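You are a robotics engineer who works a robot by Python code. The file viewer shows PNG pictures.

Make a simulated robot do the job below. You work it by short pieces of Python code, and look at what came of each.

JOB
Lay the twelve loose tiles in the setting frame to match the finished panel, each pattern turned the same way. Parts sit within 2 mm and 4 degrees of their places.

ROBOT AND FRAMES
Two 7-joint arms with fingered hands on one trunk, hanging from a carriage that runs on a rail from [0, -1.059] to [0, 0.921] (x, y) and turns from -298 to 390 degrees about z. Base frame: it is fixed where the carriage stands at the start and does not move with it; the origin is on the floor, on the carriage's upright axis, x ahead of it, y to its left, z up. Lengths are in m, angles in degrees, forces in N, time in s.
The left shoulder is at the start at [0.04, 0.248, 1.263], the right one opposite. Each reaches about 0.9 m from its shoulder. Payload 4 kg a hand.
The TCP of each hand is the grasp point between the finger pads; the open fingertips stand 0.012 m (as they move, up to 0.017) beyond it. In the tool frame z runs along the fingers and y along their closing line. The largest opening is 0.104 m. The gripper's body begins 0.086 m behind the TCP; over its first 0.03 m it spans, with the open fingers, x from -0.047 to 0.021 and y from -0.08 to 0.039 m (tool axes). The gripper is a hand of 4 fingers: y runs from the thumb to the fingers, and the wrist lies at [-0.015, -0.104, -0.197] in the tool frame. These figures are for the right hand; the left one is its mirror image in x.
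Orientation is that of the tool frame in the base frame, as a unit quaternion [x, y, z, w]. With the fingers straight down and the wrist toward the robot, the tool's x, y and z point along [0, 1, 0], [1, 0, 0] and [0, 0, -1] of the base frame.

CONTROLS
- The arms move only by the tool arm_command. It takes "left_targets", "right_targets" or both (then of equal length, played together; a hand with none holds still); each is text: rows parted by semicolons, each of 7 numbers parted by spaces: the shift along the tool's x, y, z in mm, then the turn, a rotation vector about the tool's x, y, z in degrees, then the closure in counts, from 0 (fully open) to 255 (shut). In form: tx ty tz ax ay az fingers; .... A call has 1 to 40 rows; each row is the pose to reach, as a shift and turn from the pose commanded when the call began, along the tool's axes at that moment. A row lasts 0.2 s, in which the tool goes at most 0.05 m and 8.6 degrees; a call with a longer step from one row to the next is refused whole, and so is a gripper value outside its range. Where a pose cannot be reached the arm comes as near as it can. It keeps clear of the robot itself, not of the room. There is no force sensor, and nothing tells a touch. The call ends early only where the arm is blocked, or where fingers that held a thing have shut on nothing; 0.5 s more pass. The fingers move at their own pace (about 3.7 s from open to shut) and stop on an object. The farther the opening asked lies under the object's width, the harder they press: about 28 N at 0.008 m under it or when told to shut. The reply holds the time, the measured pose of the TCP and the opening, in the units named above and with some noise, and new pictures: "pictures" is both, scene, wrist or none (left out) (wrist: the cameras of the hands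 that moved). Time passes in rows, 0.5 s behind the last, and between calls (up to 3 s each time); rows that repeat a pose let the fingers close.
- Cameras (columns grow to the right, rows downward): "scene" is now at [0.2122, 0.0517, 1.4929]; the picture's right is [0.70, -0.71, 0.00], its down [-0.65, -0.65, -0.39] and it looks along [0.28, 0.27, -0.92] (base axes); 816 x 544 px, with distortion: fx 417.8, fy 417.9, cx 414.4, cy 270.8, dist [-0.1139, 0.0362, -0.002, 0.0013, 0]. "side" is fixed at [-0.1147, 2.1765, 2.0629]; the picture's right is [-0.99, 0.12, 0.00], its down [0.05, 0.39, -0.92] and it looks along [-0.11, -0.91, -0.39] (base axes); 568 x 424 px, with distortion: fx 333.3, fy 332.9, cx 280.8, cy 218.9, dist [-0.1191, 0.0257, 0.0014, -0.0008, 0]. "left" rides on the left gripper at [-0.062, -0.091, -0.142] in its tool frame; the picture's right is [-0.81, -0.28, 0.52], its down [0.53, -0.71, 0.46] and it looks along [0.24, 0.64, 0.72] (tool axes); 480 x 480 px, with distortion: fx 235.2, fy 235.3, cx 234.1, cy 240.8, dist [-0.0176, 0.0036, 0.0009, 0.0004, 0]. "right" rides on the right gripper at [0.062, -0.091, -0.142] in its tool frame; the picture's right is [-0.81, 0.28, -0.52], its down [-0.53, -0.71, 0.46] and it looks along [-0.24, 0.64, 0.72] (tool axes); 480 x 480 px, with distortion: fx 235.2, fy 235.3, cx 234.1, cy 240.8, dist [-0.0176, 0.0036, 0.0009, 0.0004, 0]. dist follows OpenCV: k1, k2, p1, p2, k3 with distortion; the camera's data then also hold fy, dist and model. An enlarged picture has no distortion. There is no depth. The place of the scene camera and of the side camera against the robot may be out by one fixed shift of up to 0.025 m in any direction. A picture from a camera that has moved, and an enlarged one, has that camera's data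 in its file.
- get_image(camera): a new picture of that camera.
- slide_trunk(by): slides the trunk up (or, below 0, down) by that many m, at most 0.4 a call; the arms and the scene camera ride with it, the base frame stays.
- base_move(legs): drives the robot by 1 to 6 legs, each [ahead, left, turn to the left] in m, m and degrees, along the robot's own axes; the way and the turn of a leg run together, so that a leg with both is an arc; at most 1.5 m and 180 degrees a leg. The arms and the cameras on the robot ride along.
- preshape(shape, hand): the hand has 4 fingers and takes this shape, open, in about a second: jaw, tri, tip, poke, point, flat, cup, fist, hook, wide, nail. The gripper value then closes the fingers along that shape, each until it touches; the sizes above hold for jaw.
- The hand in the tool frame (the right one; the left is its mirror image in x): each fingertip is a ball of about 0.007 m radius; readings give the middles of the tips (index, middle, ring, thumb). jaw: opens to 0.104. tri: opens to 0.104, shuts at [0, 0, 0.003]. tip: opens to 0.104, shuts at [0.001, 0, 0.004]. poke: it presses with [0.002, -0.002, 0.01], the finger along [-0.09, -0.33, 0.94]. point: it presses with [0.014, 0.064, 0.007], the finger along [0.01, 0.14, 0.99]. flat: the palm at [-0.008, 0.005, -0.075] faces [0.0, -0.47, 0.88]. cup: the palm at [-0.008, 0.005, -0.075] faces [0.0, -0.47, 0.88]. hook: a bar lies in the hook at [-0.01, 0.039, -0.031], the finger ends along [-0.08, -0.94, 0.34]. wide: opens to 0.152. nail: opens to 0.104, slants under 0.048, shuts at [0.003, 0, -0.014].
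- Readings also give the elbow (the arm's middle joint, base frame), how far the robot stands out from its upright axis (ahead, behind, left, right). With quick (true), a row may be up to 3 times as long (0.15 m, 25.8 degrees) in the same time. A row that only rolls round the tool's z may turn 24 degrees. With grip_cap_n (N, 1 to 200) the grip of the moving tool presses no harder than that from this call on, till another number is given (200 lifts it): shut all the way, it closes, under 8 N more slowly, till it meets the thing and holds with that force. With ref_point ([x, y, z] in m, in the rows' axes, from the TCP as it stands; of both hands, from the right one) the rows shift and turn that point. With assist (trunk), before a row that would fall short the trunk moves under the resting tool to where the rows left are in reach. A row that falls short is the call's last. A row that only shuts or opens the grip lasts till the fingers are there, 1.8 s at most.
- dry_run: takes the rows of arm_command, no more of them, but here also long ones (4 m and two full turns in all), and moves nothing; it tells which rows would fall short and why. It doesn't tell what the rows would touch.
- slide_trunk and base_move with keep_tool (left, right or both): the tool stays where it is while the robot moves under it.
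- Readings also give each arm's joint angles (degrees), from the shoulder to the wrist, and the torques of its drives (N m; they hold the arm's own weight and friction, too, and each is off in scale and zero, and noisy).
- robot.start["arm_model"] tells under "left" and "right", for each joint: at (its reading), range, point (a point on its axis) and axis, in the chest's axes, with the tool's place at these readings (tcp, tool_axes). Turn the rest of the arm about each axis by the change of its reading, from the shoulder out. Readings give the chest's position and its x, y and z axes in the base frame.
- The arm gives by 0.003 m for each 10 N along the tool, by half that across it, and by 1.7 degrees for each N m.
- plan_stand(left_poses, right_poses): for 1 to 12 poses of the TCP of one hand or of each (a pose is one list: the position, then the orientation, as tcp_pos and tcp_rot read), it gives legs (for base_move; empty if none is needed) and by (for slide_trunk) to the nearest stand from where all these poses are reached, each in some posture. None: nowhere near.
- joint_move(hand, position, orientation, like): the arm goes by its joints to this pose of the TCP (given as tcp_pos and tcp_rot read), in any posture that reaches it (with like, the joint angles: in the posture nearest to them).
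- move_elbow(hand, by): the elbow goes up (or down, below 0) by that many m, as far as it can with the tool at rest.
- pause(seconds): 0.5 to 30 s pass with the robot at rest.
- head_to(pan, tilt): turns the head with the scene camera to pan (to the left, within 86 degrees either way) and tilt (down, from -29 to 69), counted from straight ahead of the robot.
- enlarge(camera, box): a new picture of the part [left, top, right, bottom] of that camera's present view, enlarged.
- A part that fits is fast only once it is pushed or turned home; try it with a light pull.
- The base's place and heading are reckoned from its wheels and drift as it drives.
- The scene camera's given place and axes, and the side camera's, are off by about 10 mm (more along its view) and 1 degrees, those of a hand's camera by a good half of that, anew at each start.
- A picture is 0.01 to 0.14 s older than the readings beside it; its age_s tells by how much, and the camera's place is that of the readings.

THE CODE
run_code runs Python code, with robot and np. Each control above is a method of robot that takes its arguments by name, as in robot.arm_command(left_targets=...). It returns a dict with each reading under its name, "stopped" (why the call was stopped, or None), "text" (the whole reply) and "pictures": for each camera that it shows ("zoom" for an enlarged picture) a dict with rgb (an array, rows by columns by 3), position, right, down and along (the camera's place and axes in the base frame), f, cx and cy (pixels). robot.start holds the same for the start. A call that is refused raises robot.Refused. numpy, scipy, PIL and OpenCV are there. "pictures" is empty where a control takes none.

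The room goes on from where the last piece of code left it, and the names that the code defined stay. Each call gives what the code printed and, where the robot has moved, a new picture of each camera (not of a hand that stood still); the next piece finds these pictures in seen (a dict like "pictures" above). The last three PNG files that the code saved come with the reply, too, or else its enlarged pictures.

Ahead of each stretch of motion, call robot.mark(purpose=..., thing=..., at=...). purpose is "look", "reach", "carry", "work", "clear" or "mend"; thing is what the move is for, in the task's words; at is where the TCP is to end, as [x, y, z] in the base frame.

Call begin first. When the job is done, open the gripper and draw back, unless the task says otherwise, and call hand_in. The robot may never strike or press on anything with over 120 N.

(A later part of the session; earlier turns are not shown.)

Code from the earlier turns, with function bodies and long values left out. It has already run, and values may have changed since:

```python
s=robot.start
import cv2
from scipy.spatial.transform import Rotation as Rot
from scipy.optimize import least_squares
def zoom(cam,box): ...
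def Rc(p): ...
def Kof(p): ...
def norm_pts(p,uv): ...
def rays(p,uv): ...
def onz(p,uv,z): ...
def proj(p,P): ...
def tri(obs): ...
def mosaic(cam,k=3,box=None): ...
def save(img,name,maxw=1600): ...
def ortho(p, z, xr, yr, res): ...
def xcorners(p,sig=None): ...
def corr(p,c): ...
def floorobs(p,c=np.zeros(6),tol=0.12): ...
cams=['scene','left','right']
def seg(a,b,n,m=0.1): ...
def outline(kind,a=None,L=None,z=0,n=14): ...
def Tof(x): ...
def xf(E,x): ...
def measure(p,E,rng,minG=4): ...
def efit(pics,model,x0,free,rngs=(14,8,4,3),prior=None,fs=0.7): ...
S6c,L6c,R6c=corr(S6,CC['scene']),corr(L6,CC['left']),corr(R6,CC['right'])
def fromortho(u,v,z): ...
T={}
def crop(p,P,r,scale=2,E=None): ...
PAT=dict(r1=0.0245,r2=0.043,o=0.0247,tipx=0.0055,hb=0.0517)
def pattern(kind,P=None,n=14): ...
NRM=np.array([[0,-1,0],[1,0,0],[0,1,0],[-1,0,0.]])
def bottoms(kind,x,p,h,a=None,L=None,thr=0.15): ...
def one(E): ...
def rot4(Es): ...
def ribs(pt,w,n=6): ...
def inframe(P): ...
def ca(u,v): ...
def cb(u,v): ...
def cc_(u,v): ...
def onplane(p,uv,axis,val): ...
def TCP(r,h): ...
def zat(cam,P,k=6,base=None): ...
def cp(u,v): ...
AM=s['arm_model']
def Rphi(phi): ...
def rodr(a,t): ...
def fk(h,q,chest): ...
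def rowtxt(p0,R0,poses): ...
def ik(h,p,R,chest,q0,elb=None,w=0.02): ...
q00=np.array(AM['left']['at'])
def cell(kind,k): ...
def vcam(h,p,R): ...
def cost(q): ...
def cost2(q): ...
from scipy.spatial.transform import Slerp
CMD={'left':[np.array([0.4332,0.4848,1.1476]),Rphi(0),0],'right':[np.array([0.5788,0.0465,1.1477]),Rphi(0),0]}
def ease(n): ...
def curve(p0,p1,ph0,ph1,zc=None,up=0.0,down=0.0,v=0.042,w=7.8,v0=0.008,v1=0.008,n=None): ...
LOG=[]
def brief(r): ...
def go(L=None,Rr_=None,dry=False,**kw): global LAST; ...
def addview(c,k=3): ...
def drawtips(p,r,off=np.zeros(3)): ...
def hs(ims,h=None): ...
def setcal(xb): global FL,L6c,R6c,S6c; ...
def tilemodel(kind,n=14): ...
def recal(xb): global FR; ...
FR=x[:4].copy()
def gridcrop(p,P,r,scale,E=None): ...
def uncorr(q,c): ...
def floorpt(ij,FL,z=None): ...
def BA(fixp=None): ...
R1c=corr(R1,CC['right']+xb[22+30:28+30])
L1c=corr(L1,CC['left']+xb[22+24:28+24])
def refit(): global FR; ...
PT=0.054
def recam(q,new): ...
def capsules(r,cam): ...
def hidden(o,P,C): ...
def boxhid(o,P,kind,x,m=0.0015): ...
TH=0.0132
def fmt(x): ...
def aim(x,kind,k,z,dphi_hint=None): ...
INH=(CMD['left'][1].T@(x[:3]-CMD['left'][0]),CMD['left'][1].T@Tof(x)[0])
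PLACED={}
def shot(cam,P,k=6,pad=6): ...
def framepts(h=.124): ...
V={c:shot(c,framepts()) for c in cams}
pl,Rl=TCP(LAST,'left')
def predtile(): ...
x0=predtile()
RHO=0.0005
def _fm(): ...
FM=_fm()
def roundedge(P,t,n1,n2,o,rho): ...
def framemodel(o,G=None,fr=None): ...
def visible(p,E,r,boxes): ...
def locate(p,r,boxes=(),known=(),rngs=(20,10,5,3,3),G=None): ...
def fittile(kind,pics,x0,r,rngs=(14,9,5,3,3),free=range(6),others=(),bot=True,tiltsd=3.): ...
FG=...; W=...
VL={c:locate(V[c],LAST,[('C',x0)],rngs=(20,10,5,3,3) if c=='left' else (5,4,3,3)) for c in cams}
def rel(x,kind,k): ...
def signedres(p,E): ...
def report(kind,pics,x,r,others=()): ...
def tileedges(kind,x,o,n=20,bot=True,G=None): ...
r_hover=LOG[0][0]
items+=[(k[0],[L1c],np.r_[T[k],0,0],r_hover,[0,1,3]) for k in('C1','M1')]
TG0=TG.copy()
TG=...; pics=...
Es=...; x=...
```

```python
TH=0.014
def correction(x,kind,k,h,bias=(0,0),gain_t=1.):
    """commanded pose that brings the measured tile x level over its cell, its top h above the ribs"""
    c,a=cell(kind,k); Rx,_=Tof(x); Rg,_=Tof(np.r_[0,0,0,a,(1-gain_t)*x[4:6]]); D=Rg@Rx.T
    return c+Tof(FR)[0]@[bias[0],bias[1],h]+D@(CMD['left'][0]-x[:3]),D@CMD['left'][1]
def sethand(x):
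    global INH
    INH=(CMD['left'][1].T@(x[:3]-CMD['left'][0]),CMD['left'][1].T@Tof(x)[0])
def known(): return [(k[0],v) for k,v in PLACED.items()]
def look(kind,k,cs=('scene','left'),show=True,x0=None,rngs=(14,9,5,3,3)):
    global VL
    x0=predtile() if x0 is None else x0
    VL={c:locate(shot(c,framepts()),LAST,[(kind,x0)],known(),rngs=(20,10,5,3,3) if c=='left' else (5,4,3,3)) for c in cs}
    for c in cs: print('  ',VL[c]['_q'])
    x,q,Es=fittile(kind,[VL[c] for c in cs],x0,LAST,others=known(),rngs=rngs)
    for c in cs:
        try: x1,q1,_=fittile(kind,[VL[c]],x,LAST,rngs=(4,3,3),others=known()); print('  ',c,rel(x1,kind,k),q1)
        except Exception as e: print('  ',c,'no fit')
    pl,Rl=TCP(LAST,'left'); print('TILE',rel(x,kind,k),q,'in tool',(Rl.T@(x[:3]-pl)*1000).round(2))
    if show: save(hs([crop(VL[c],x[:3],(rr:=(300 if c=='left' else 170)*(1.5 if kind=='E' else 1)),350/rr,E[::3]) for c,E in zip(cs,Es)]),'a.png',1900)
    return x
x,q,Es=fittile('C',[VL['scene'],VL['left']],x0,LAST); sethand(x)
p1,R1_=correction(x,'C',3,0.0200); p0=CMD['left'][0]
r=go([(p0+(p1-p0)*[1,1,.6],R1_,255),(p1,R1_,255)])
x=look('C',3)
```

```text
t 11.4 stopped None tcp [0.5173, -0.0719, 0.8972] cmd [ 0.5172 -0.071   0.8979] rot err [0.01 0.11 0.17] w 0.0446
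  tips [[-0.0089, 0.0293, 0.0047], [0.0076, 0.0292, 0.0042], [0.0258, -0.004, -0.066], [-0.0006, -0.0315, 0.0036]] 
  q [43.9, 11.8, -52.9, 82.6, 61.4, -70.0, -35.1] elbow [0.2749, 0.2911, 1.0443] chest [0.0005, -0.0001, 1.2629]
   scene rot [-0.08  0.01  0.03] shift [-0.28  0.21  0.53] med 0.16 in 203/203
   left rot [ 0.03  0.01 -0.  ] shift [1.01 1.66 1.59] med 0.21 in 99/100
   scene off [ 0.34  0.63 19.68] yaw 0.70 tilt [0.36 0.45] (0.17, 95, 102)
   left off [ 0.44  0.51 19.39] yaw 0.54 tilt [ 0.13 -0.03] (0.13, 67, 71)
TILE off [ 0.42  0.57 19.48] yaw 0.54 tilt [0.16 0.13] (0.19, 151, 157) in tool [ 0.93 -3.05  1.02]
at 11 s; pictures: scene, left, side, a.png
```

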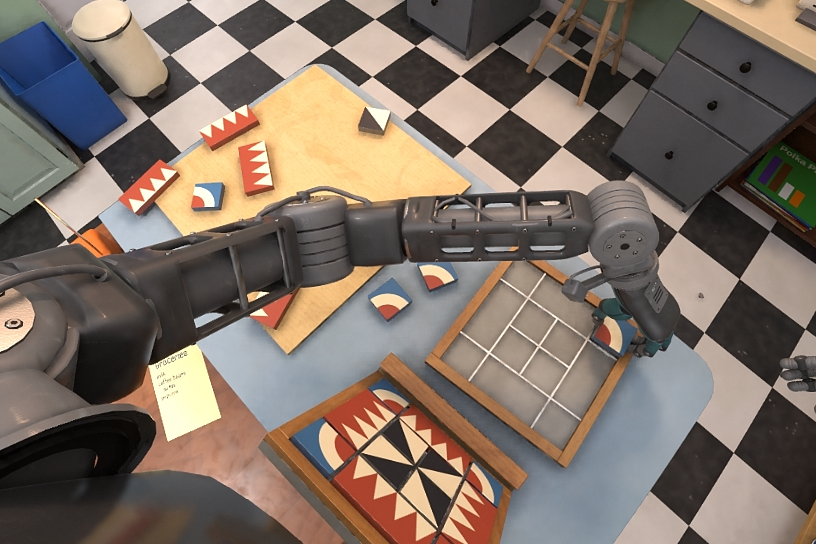

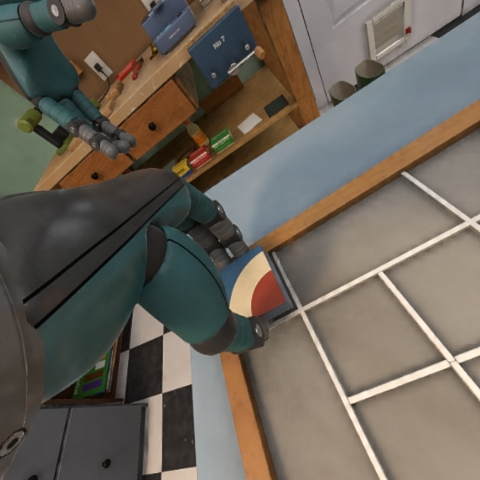

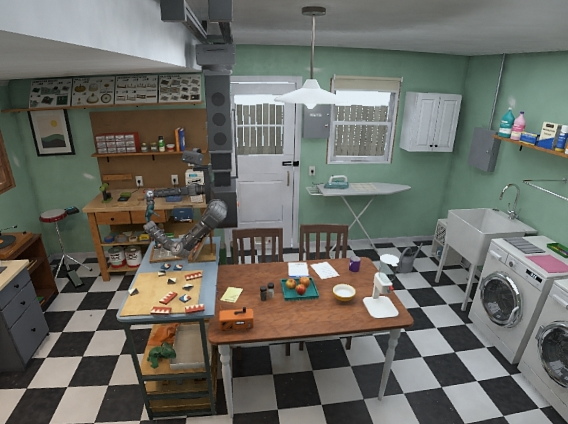

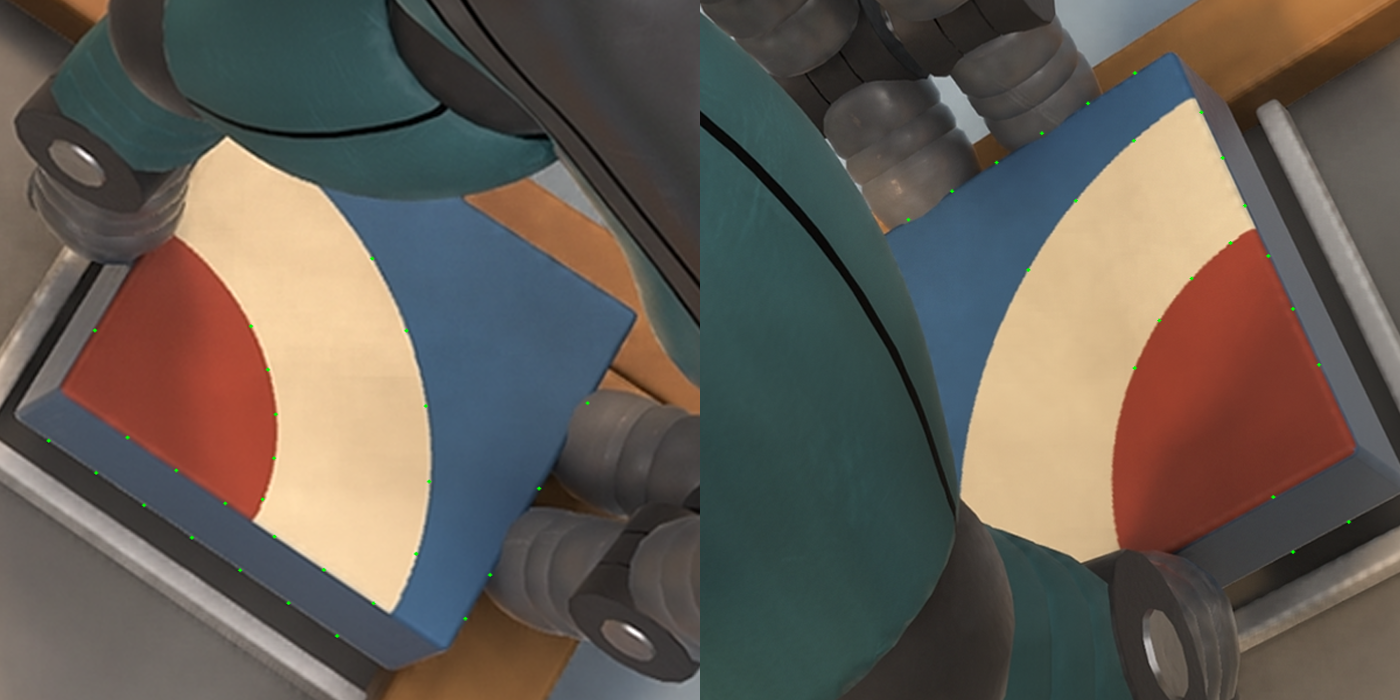

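```python
x=look('C',3,show=False); print({c:(seen[c]['age_s'],seen[c]['position']) for c in seen},VL['left']['position']); save(np.zeros((8,8,3),np.uint8),'a.png')
```

```text
scene rot [-0.08  0.01  0.03] shift [-0.29  0.22  0.52] med 0.17 in 203/203
   left rot [0.03 0.01 0.  ] shift [1.   1.66 1.59] med 0.21 in 100/100
   scene off [ 0.34  0.63 19.68] yaw 0.69 tilt [0.35 0.45] (0.16, 95, 102)
   left off [ 0.43  0.5  19.39] yaw 0.54 tilt [ 0.13 -0.03] (0.11, 67, 71)
TILE off [ 0.42  0.57 19.48] yaw 0.54 tilt [0.16 0.13] (0.2, 151, 157) in tool [ 0.93 -3.04  1.02]
{'scene': (0.044, array([0.2122, 0.0517, 1.4929])), 'right': (0.026, array([ 0.614 , -0.2873,  1.1803])), 'left': (0.026, array([0.4412, 0.0129, 1.0373])), 'side': (0.027, array([-0.1147,  2.1765,  2.0629]))} [0.4508 0.0088 1.0346]
at 11 s; pictures: a.png
```

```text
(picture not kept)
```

```python
sethand(x); HIST=[]
def step(x,kind,k,h,gy=1.,gt=0.,bias=(0,0),fr=(.3,.75,1),extra=[],gxy=1.):
    c,a=cell(kind,k); y=x.copy(); d=(x[3]-a+np.pi)%(2*np.pi)-np.pi; y[3]=a+gy*d; y[:2]=c[:2]+gxy*(x[:2]-c[:2]); sethand(x)
    p1,R1_=correction(y,kind,k,h,bias,gt); p0=CMD['left'][0]
    return go([(p0+(p1-p0)*[1,1,f],R1_,255) for f in fr]+[(p1+[0,0,dz],R1_,g) for dz,g in extra])
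r=step(x,'C',3,0.0148,gy=.5)
x=look('C',3)
zr=zat('right',x[:3]); zd=zat('side',x[:3],10); save(hs([crop(zr,x[:3]+[0,-.02,0],160,2.2),crop(zd,x[:3],70,5)]),'b.png'); print(r['left_joint torques'],LOG[-2][0]['left_joint torques'])
```

```text
t 12.4 stopped None tcp [0.5175, -0.072, 0.8935] cmd [ 0.5169 -0.0716  0.8932] rot err [-0.22  0.09 -0.26] w 0.0447
  tips [[-0.0089, 0.0293, 0.0047], [0.0094, 0.027, 0.0029], [0.0258, -0.004, -0.066], [-0.002, -0.032, 0.0023]] 
  q [43.7, 11.6, -53.0, 82.1, 61.7, -69.7, -36.0] elbow [0.2743, 0.2896, 1.0424] chest [0.0005, -0.0001, 1.263]
   scene rot [-0.05 -0.01  0.03] shift [-0.45 -0.21  0.7 ] med 0.13 in 193/193
   left rot [ 0.02 -0.07  0.  ] shift [0.62 0.91 0.32] med 0.19 in 92/92
   scene off [-0.99  0.92 15.79] yaw 2.13 tilt [-0.96 -2.77] (0.29, 95, 107)
   left off [-0.61  0.86 15.36] yaw 2.49 tilt [-0.97 -3.84] (0.19, 56, 58)
TILE off [-0.82  0.84 15.48] yaw 2.11 tilt [-0.75 -3.29] (0.27, 150, 162) in tool [-0.53 -3.45  1.29]
[15.34, -1.98, 6.81, 6.78, 0.12, 0.61, 0.07] [15.43, -2.8, 6.87, 6.5, 0.33, 0.71, 0.1]
at 12 s; pictures: scene, left, side, a.png, b.png
```

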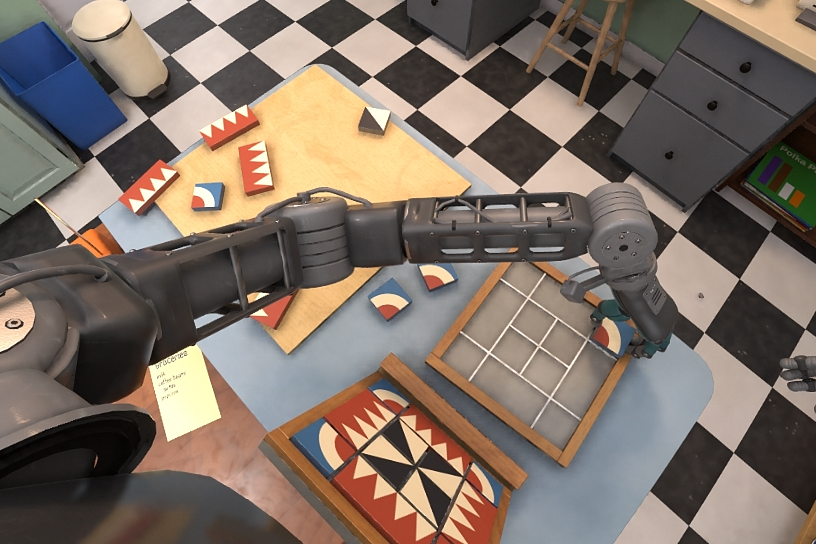

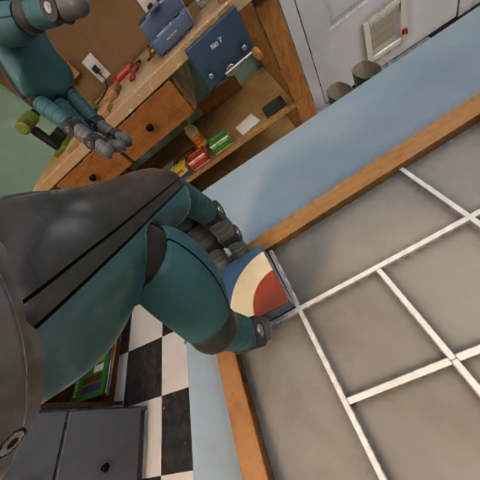

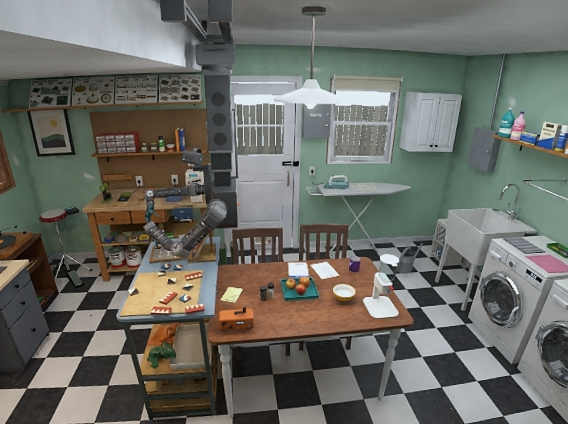

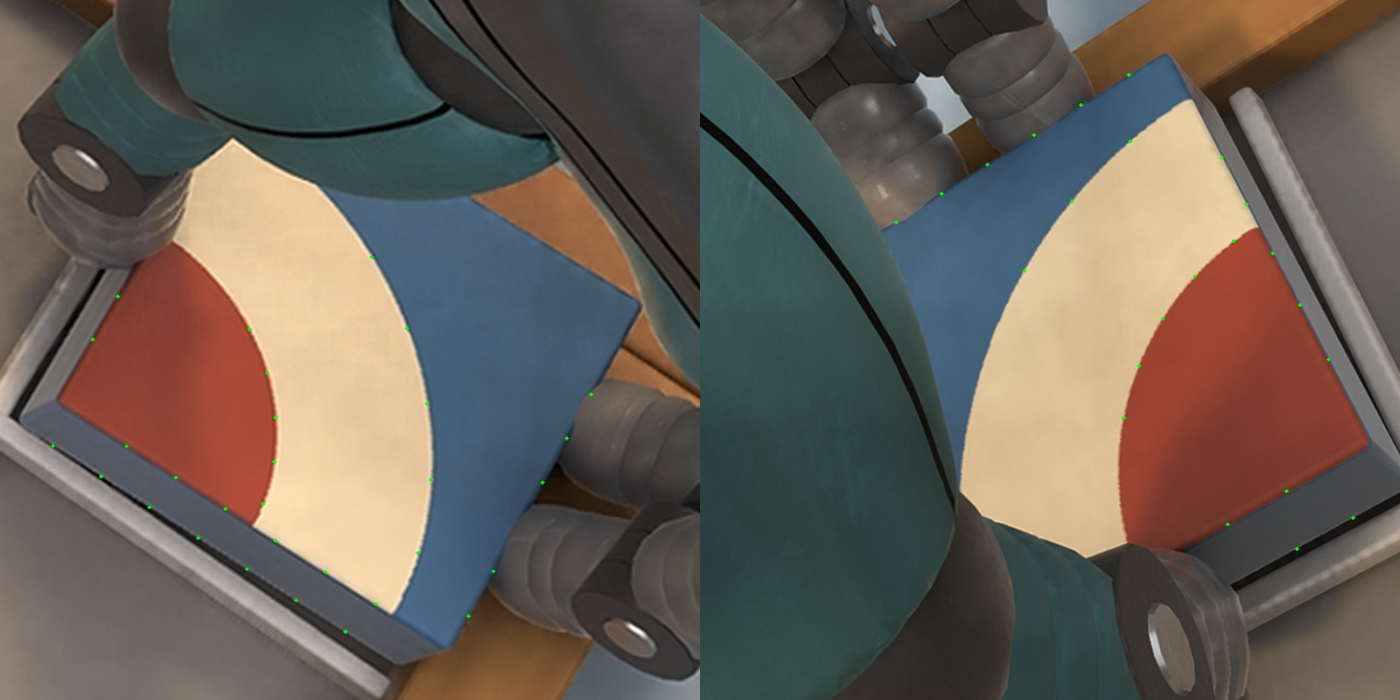

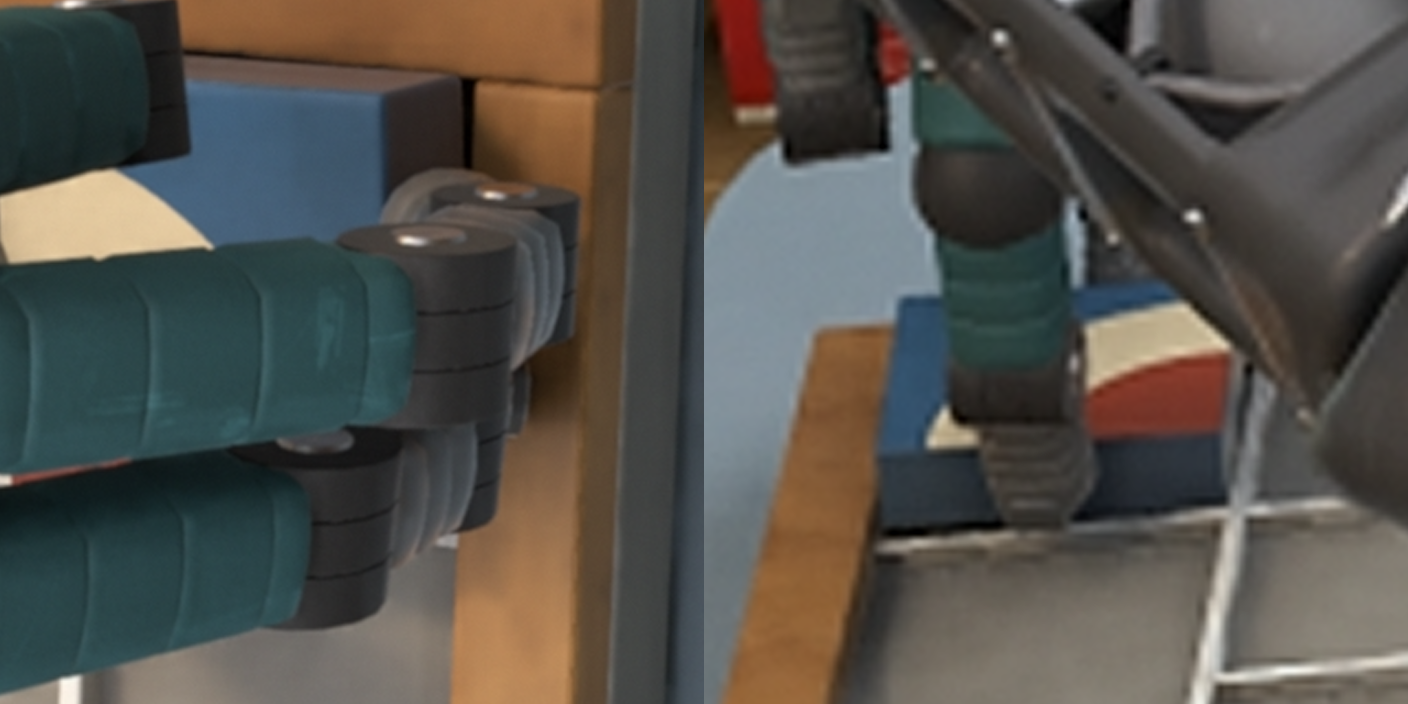

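```python
xp=predtile(); pl,Rl=CMD['left'][:2]
Pi=pl+Rl@[-.0085,.031,.006]; Pm=pl+Rl@[.0085,.031,.006]
VR=locate(shot('right',framepts()),LAST,[('C',x)],rngs=(5,4,3,3)); print(VR['_q'],inframe(Pi)*1000,inframe(Pm)*1000,INH[0]*1000)
x3,q,Es=fittile('C',[VL['scene'],VL['left'],VR],x,LAST,rngs=(4,3,3)); print(rel(x3,'C',3),q)
cs_=np.array([[a*.025,b*.025,-.014,1,0,0] for a in(-1,1) for b in(-1,1)]); print(inframe(xf(cs_,x3)[:,:3])*1000)
save(np.vstack([np.hstack([gridcrop(VL['scene'],P,60,5),gridcrop(VL['left'],P,120,2.5),gridcrop(VR,P,75,4)]) for P in(Pi,Pm)]),'a.png',1800)
```

```text
right rot [-0.04  0.06  0.01] shift [-0.08 -0.68  0.21] med 0.13 in 142/145 [  71.6574 -114.157    10.7979] [  88.6554 -114.1713   11.0547] [ 0.8741 -2.1112  1.7035]
off [-0.81  0.85 15.48] yaw 2.12 tilt [-0.8 -3.3] (0.29, 151, 167)
[[  55.1359  -56.2957   -0.3212]
 [ 105.0198  -54.428     2.5264]
 [  56.9607 -106.2559    0.4799]
 [ 106.8446 -104.3883    3.3276]]
at 12 s; pictures: a.png
```

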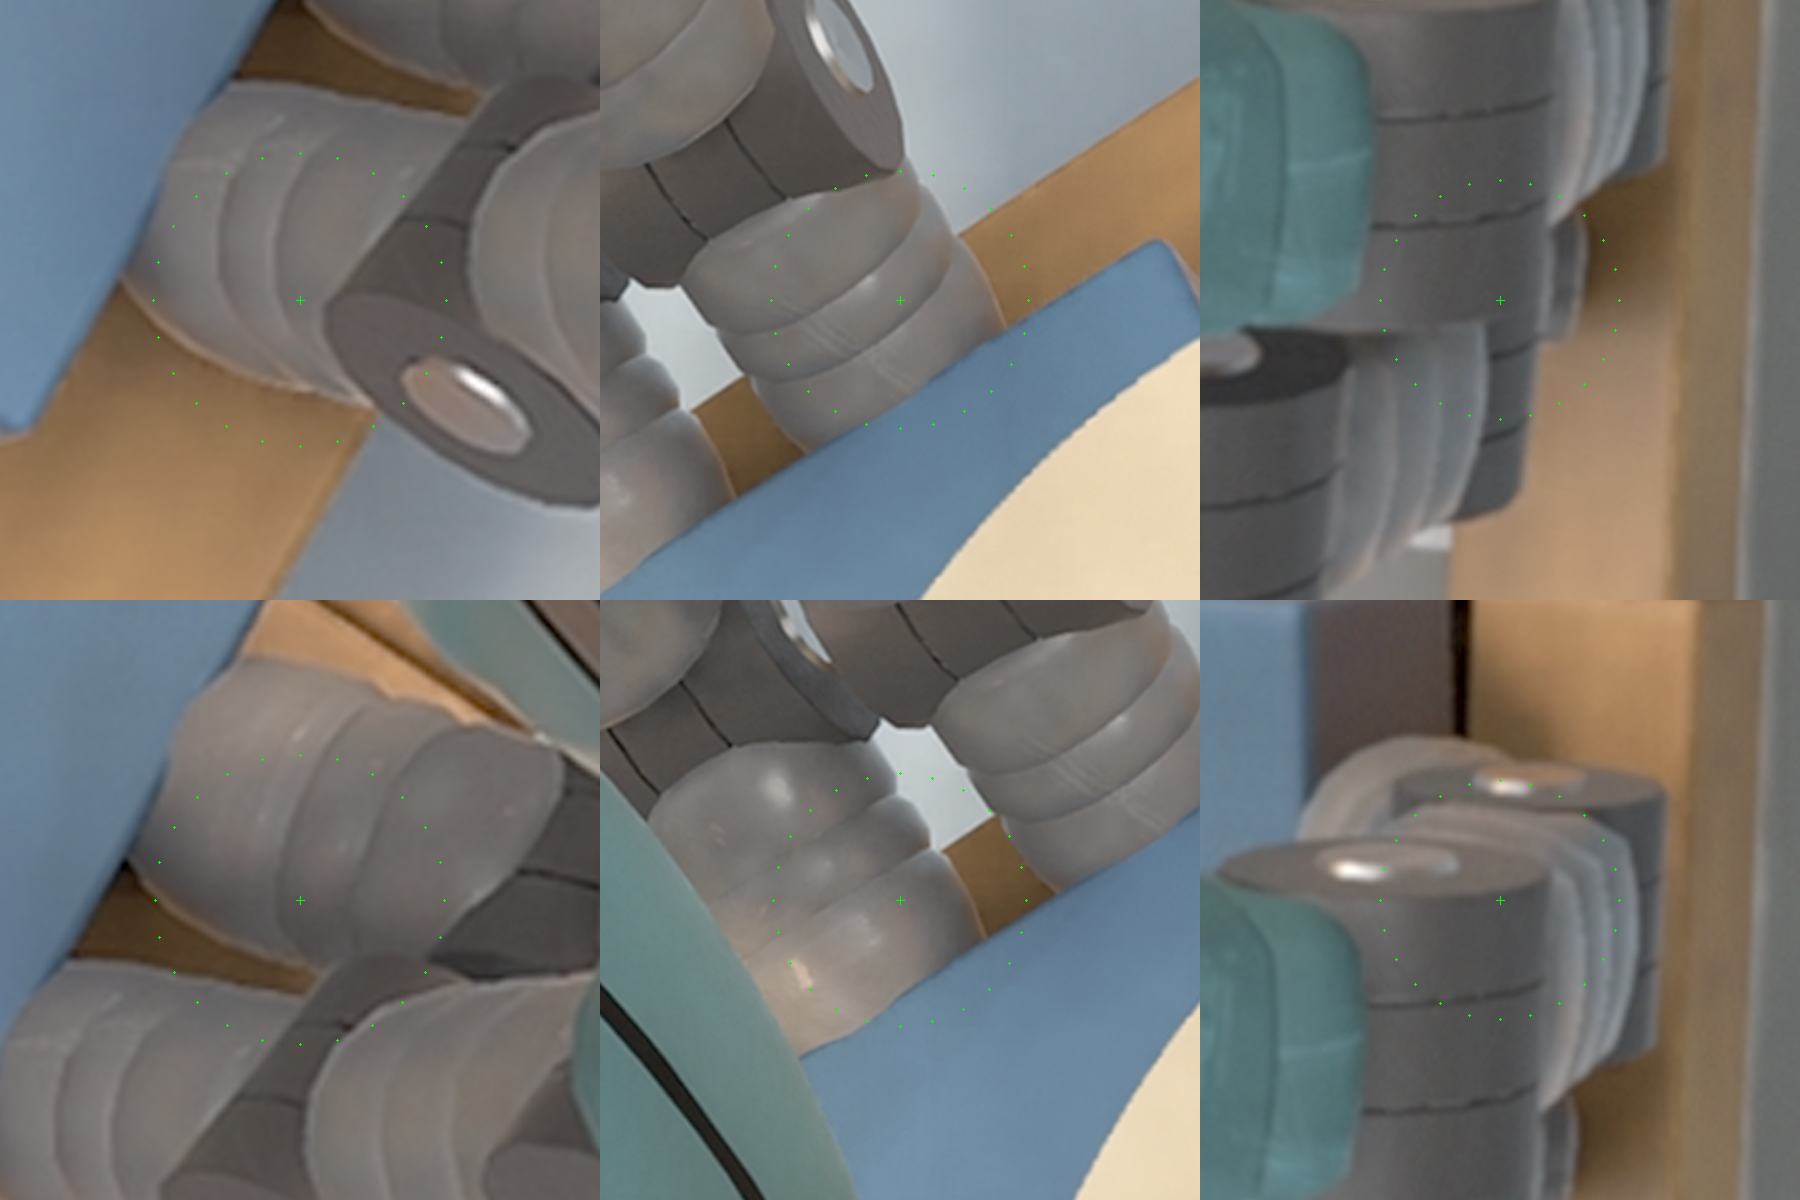

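```python
def rec():
    q=VL['left']; v=vcam('left',CMD['left'][0],CMD['left'][1]); D=Rc(q)@Rc(v).T; p=q['position']+D@(CMD['left'][0]-v['position'])
    e=np.r_[(p-CMD['left'][0])*1000,np.degrees(Rot.from_matrix(D).as_rotvec())]
    HIST.append(dict(i=len(LOG),cmd=[np.copy(a) for a in CMD['left']],e=e,q=LAST['left_joint angles'])); print('   hand minus command',e.round(2))
rec()
robot.mark(purpose='mend',thing='blue corner tile',at=CMD['left'][0].tolist())
p0,R0,_=CMD['left']; RF=Tof(FR)[0]
r=go([(p0+RF@[-.0004,0,.0008],R0,255),(p0+RF@[-.0012,0,.0010],R0,255)])
x=look('C',3,x0=(x+predtile())/2); rec()
```

```text
hand minus command [-0.07  1.35  0.9  -0.06  0.13 -0.11]
t 13.1 stopped None tcp [0.5152, -0.0716, 0.8949] cmd [ 0.5157 -0.0717  0.8942] rot err [-0.1   0.1  -0.14] w 0.0447
  tips [[-0.0089, 0.0293, 0.0047], [0.0087, 0.0296, 0.0042], [0.0258, -0.004, -0.066], [-0.0004, -0.0314, 0.0028]] 
  q [43.6, 11.8, -53.1, 82.5, 61.6, -69.8, -35.7] elbow [0.2752, 0.289, 1.0419] chest [0.0004, -0.0001, 1.2629]
   scene rot [-0.07 -0.    0.03] shift [-0.14  0.11  0.62] med 0.16 in 190/190
   left rot [0.05 0.02 0.04] shift [0.29 1.58 0.74] med 0.22 in 91/91
   scene off [-6.68  3.68 26.83] yaw 1.15 tilt [1.63 0.62] (0.28, 93, 97)
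   left off [-1.53  0.65 15.9 ] yaw 0.49 tilt [-0.84 -1.39] (0.14, 64, 66)
TILE off [-1.53  0.63 15.82] yaw 0.33 tilt [-0.91 -0.83] (0.45, 137, 150) in tool [ 0.99 -2.61  2.39]
   hand minus command [-0.44  1.51  0.62 -0.01  0.17 -0.08]
at 13 s; pictures: scene, side, a.png
```

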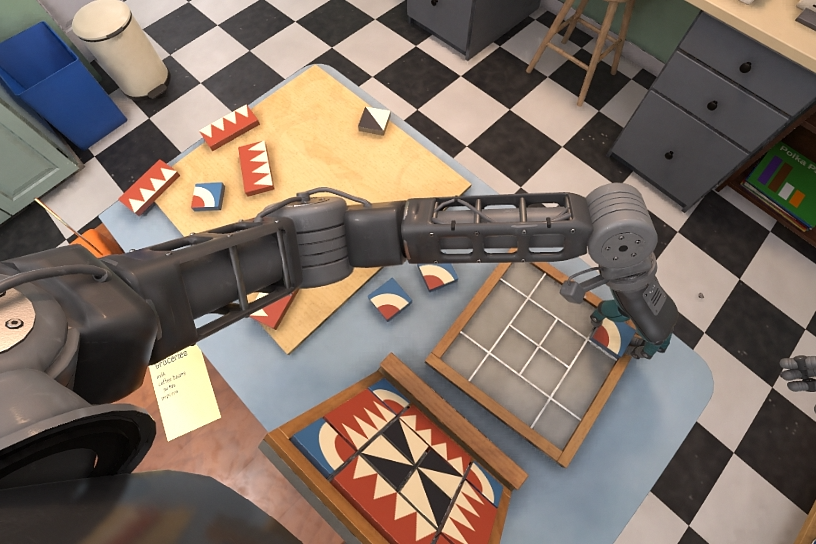

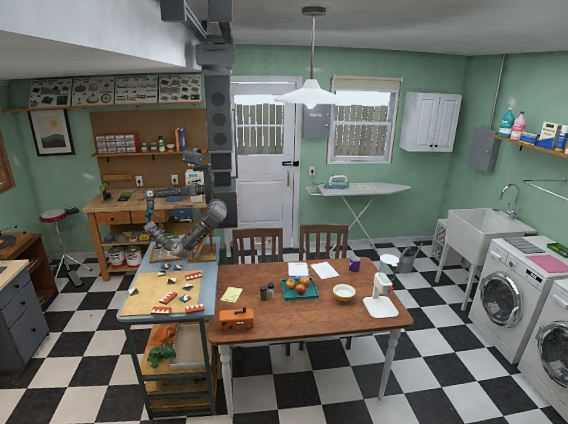

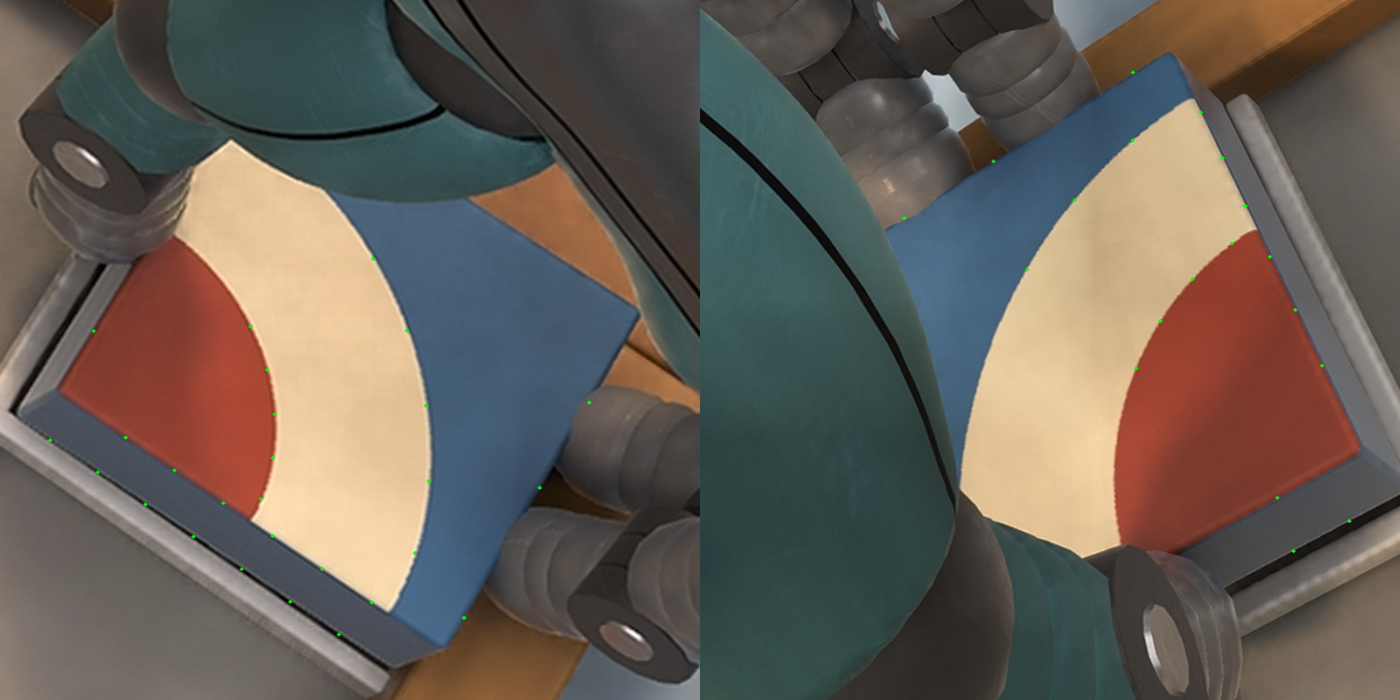

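```python
sethand(x); p0,R0,_=CMD['left']; g=p0+RF@[.0016,-.0007,-.0008]
robot.mark(purpose='carry',thing='blue corner tile',at=g.tolist())
r=go([(p0+RF@[.0010,-.0005,-.0003],R0,255),(g,R0,255)])
x=look('C',3); rec()
def corners(x,kind):
    return (inframe(xf(np.array([[a*.025,b*(.052 if kind=='E' else .025),-.014,1,0,0] for a in(-1,1) for b in(-1,1)]),x)[:,:3])*1000).round(2).tolist()
print(corners(x,'C'))
```

```text
t 13.7 stopped None tcp [0.5175, -0.0713, 0.8942] cmd [ 0.5173 -0.0722  0.8934] rot err [-0.1   0.1  -0.26] w 0.0447
  tips [[-0.0089, 0.0293, 0.0047], [0.0087, 0.0296, 0.0042], [0.0258, -0.004, -0.066], [-0.0004, -0.0314, 0.0028]] 
  q [43.8, 11.6, -53.0, 82.0, 61.7, -69.8, -36.0] elbow [0.2757, 0.2892, 1.0425] chest [0.0005, -0.0001, 1.263]
   scene rot [-0.1  -0.    0.03] shift [-0.02  0.26  0.57] med 0.15 in 195/195
   left rot [ 0.13 -0.03  0.03] shift [1.2  1.76 0.41] med 0.19 in 92/92
   scene off [-2.56  2.   21.01] yaw 1.12 tilt [ 0.74 -0.74] (0.2, 94, 97)
   left off [ 0.01  0.33 15.31] yaw 0.43 tilt [-0.85 -1.19] (0.15, 68, 69)
TILE off [ 0.01  0.32 15.28] yaw 0.34 tilt [-0.9  -0.94] (0.18, 152, 152) in tool [ 0.21 -2.25  2.22]
   hand minus command [-0.48  1.83  0.73  0.    0.19 -0.09]
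[[56.1, -56.05, 0.48], [106.09, -55.75, 1.29], [56.39, -106.04, 1.28], [106.38, -105.74, 2.09]]
at 14 s; pictures: scene, side, a.png
```

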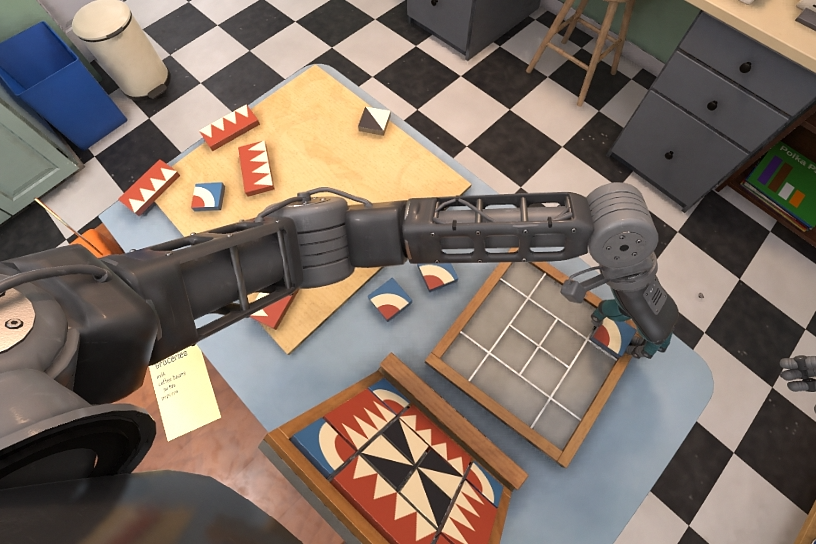

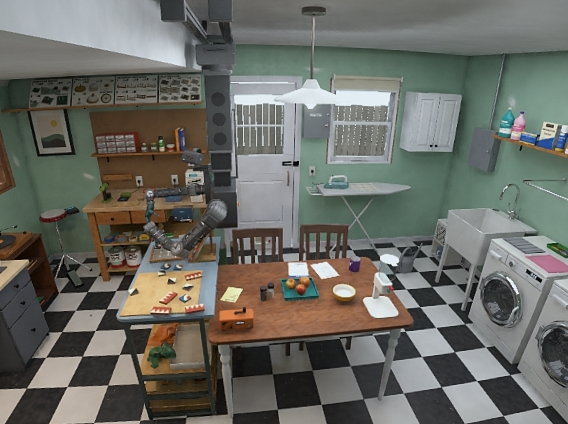

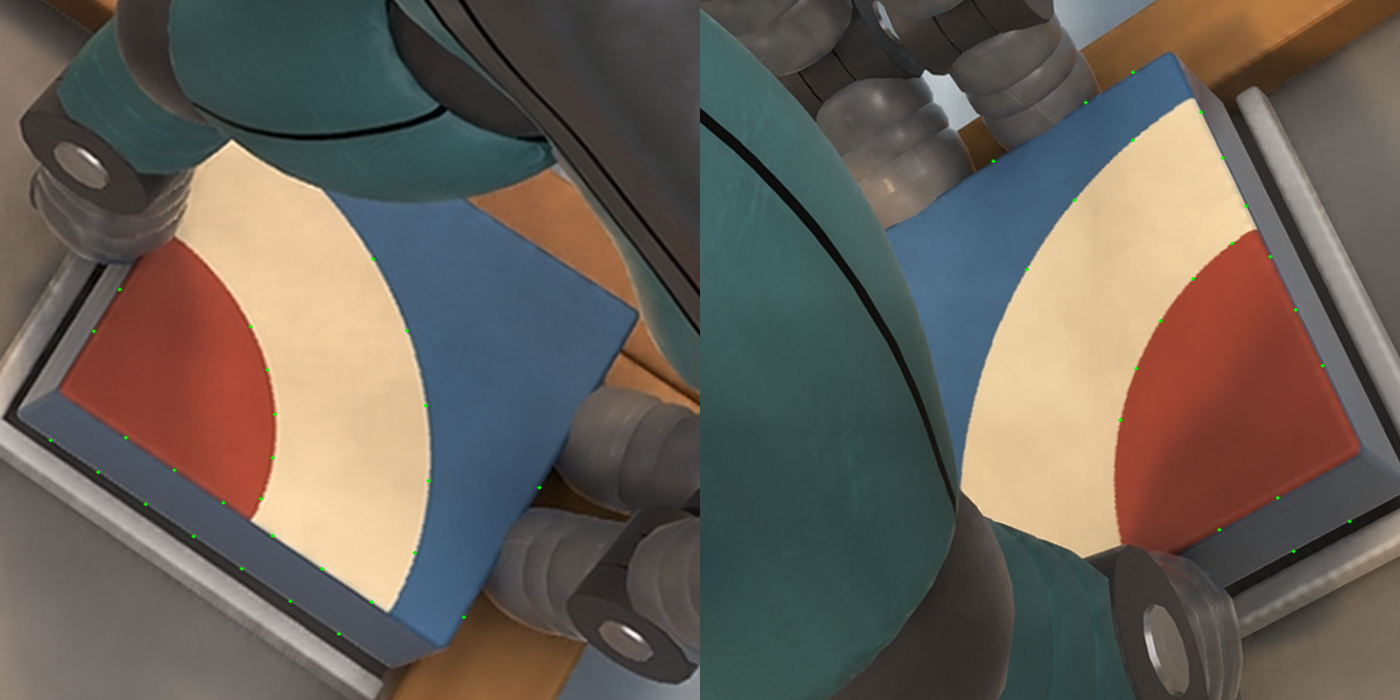

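```python
p0,R0,_=CMD['left']; g=p0+RF@[0,-.0003,-.0010]
robot.mark(purpose='clear',thing='blue corner tile',at=g.tolist())
r=go([(g,R0,255),(g,R0,112)])
def seat(kind,k): c,a=cell(kind,k); return np.r_[c+[0,0,.0102],a,0,0]
x=look('C',3,x0=seat('C',3)); rec(); print(corners(x,'C'))
```

```text
t 15.2 stopped None tcp [0.5181, -0.0719, 0.8927] cmd [ 0.5174 -0.0725  0.8924] rot err [-0.1   0.1  -0.02] w 0.0591
  tips [[-0.0094, 0.0372, 0.004], [0.0086, 0.035, 0.0049], [0.0247, -0.0067, -0.0559], [-0.0002, -0.0386, 0.0031]] 
  q [43.6, 11.5, -53.1, 82.0, 61.6, -69.5, -36.0] elbow [0.2754, 0.2888, 1.046] chest [0.0007, -0.0, 1.263]
   scene rot [-0.06 -0.    0.03] shift [-0.44 -0.08  0.62] med 0.13 in 191/191
   left rot [0.03 0.03 0.09] shift [0.97 1.5  0.45] med 0.19 in 90/90
   scene off [ 3.92 -1.66  2.49] yaw 0.13 tilt [-0.04 -1.14] (0.22, 93, 99)
   left off [ 0.06  0.31 10.26] yaw -0.21 tilt [0.12 0.16] (0.12, 65, 68)
TILE off [-0.01  0.61 10.72] yaw -0.00 tilt [ 0.38 -0.07] (0.26, 151, 165) in tool [-0.37 -3.24  5.26]
   hand minus command [-0.4   1.48  1.07 -0.1   0.09 -0.05]
[[56.01, -55.3, -3.14], [106.01, -55.3, -3.08], [56.01, -105.3, -3.48], [106.01, -105.3, -3.41]]
at 15 s; pictures: scene, left, side, a.png
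```

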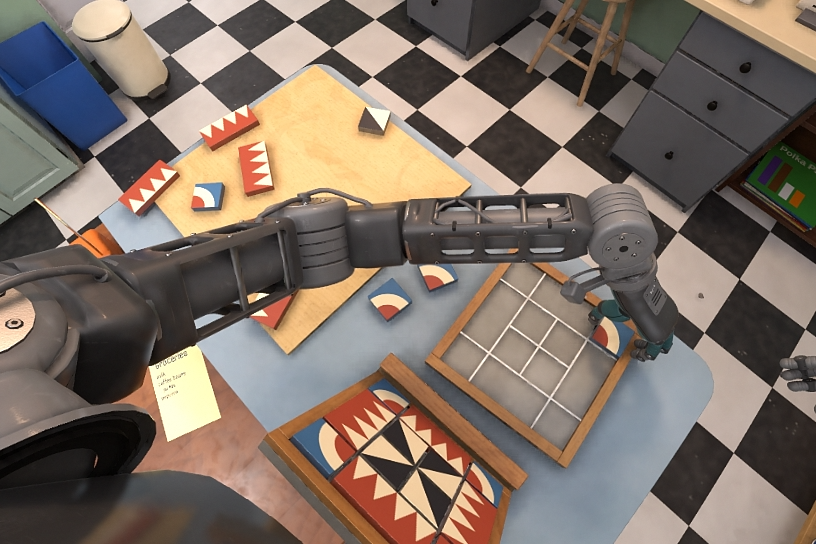

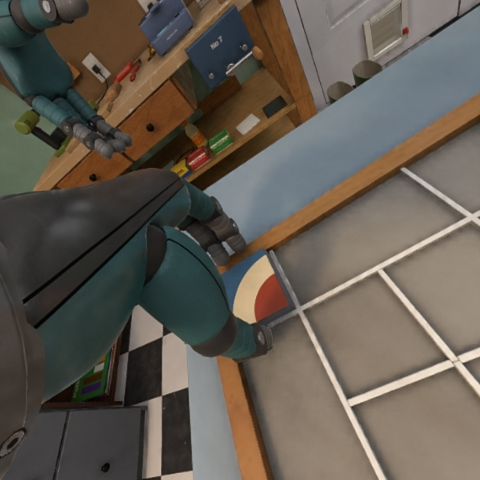

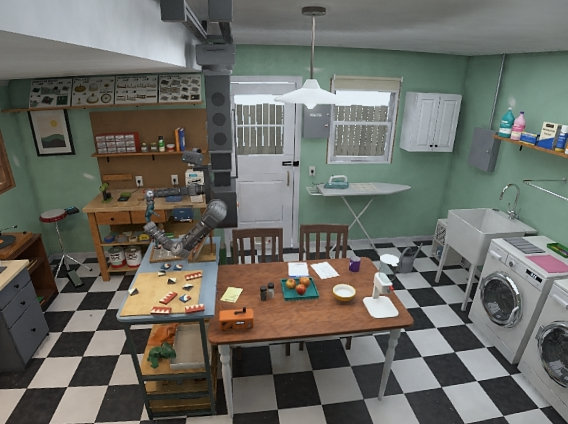

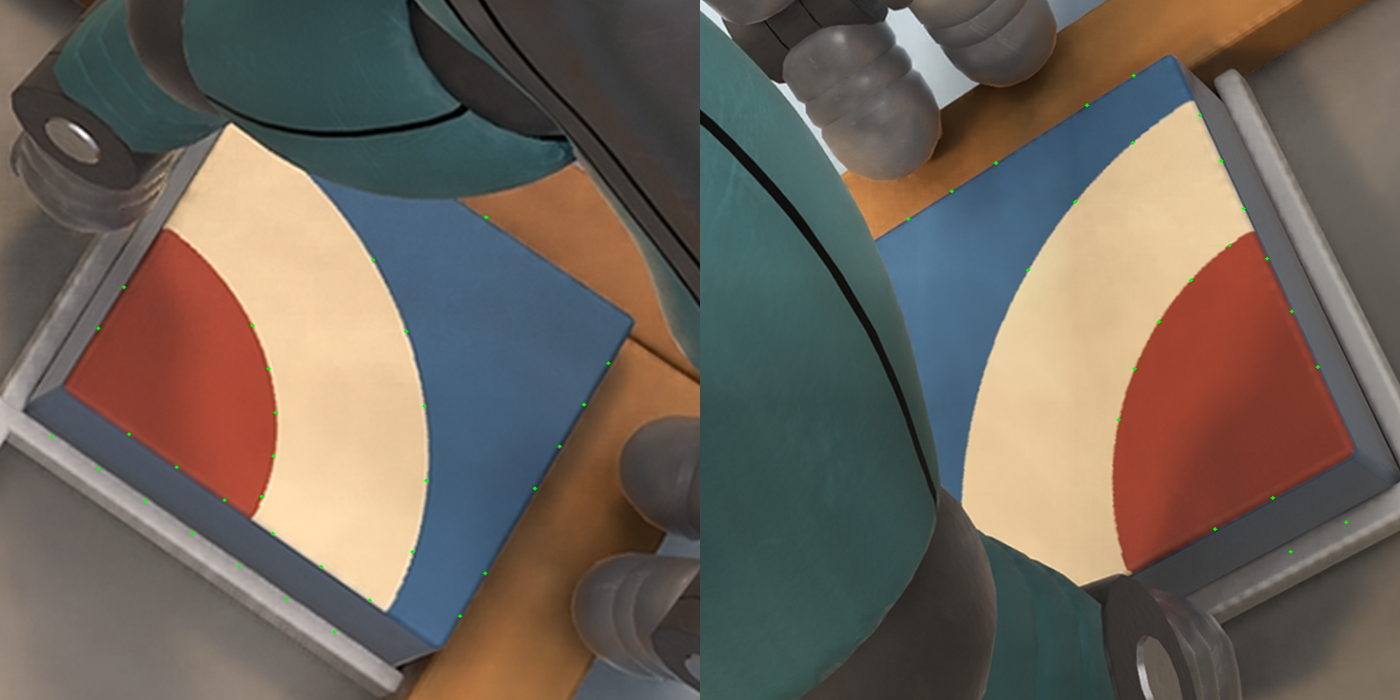

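```python
def settle(name,k):
    kind=name[0]; x,q,_=fittile(kind,[VL[c] for c in VL],seat(kind,k),LAST,bot=False,others=known(),rngs=(8,5,3,3)); print(name,rel(x,kind,k),q); return x
PLACED['C1']=settle('C1',3); CELL={'C1':3}
def simik(q,rows,chest,p0,R0,Wt=np.ones(7),kn=0.,qn=None,sub=4):
    q=np.array(q,float); out=[]; lo,hi=np.array(AM['left']['range']).T
    for p,R,_ in rows:
        sl=Slerp([0,1],Rot.from_matrix([R0,R]))
        for f in np.arange(1,sub+1)/sub:
            pt=p0+(p-p0)*f; Rt=sl(f).as_matrix()
            for it in range(2):
                t,Rq,pts,ax=fk('left',q,chest); J=np.vstack([np.cross(ax,t-pts).T,ax.T]); e=np.r_[pt-t,Rot.from_matrix(Rt@Rq.T).as_rotvec()]
                Ji=(J/Wt).T@np.linalg.inv((J/Wt)@J.T+1e-6*np.eye(6)); dq=np.degrees(Ji@e)
                if kn and it==0: dq+=(np.eye(7)-Ji@J)@(qn-q)*kn/sub
                q=np.clip(q+dq,lo,hi)
        p0,R0=p,R; out.append(q.copy())
    return np.array(out)
ch=np.array([0.0005,0,1.263])
pA=np.array([0.4332,0.4848,1.1476]); rowsA=[(p,Rphi(a),0) for p,a in curve(pA,LOG[0][1][0],0,-25.03,down=0.05,n=16)]
rowsB=[(p,Rphi(a),0) for p,a in curve(LOG[1][1][0],LOG[2][1][0],-24.67,-83.99,up=.09,down=.06)]
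lo,hi=np.array(AM['left']['range']).T
print('real',LOG[0][0]['left_joint angles'],LOG[2][0]['left_joint angles'])
for nm,kn,qn in(('min',0,None),('mid',.02,(lo+hi)/2),('mid',.2,(lo+hi)/2),('start',.02,q00),('start',.2,q00)):
    print(nm,kn,simik(q00,rowsA,ch,pA,Rphi(0),kn=kn,qn=qn)[-1].round(1),simik(LOG[1][0]['left_joint angles'],rowsB,ch,LOG[1][1][0],LOG[1][1][1],kn=kn,qn=qn)[-1].round(1))
```

```text
C1 off [-0.01  0.5  10.55] yaw -0.17 tilt [0.27 0.2 ] (0.13, 139, 139)
real [19.6, 55.2, -21.4, 97.7, 62.5, -59.1, -7.5] [45.0, 11.4, -52.9, 82.1, 62.5, -71.8, -35.4]
min 0 [ 19.6  55.3 -21.3  97.8  62.5 -59.2  -7.5] [ 44.9  11.6 -53.   82.3  62.4 -71.6 -35.1]
mid 0.02 [ 18.4  53.4 -18.7  97.8  61.2 -60.9  -8.5] [ 45.1  11.7 -53.2  82.3  62.6 -71.5 -35. ]
mid 0.2 [ 19.5  55.1 -21.1  97.8  62.4 -59.3  -7.6] [ 44.3  11.1 -52.   82.3  61.7 -72.3 -35.4]
start 0.02 [ 17.9  52.5 -17.6  97.8  60.6 -61.6  -9. ] [ 41.3   8.6 -47.4  82.3  57.8 -75.4 -37.3]
start 0.2 [ 14.7  42.4  -6.9  97.8  53.8 -69.7 -14.7] [ 35.4   2.1 -37.4  82.3  48.8 -81.9 -42.3]
at 15 s; pictures: none, as the robot has not moved
```

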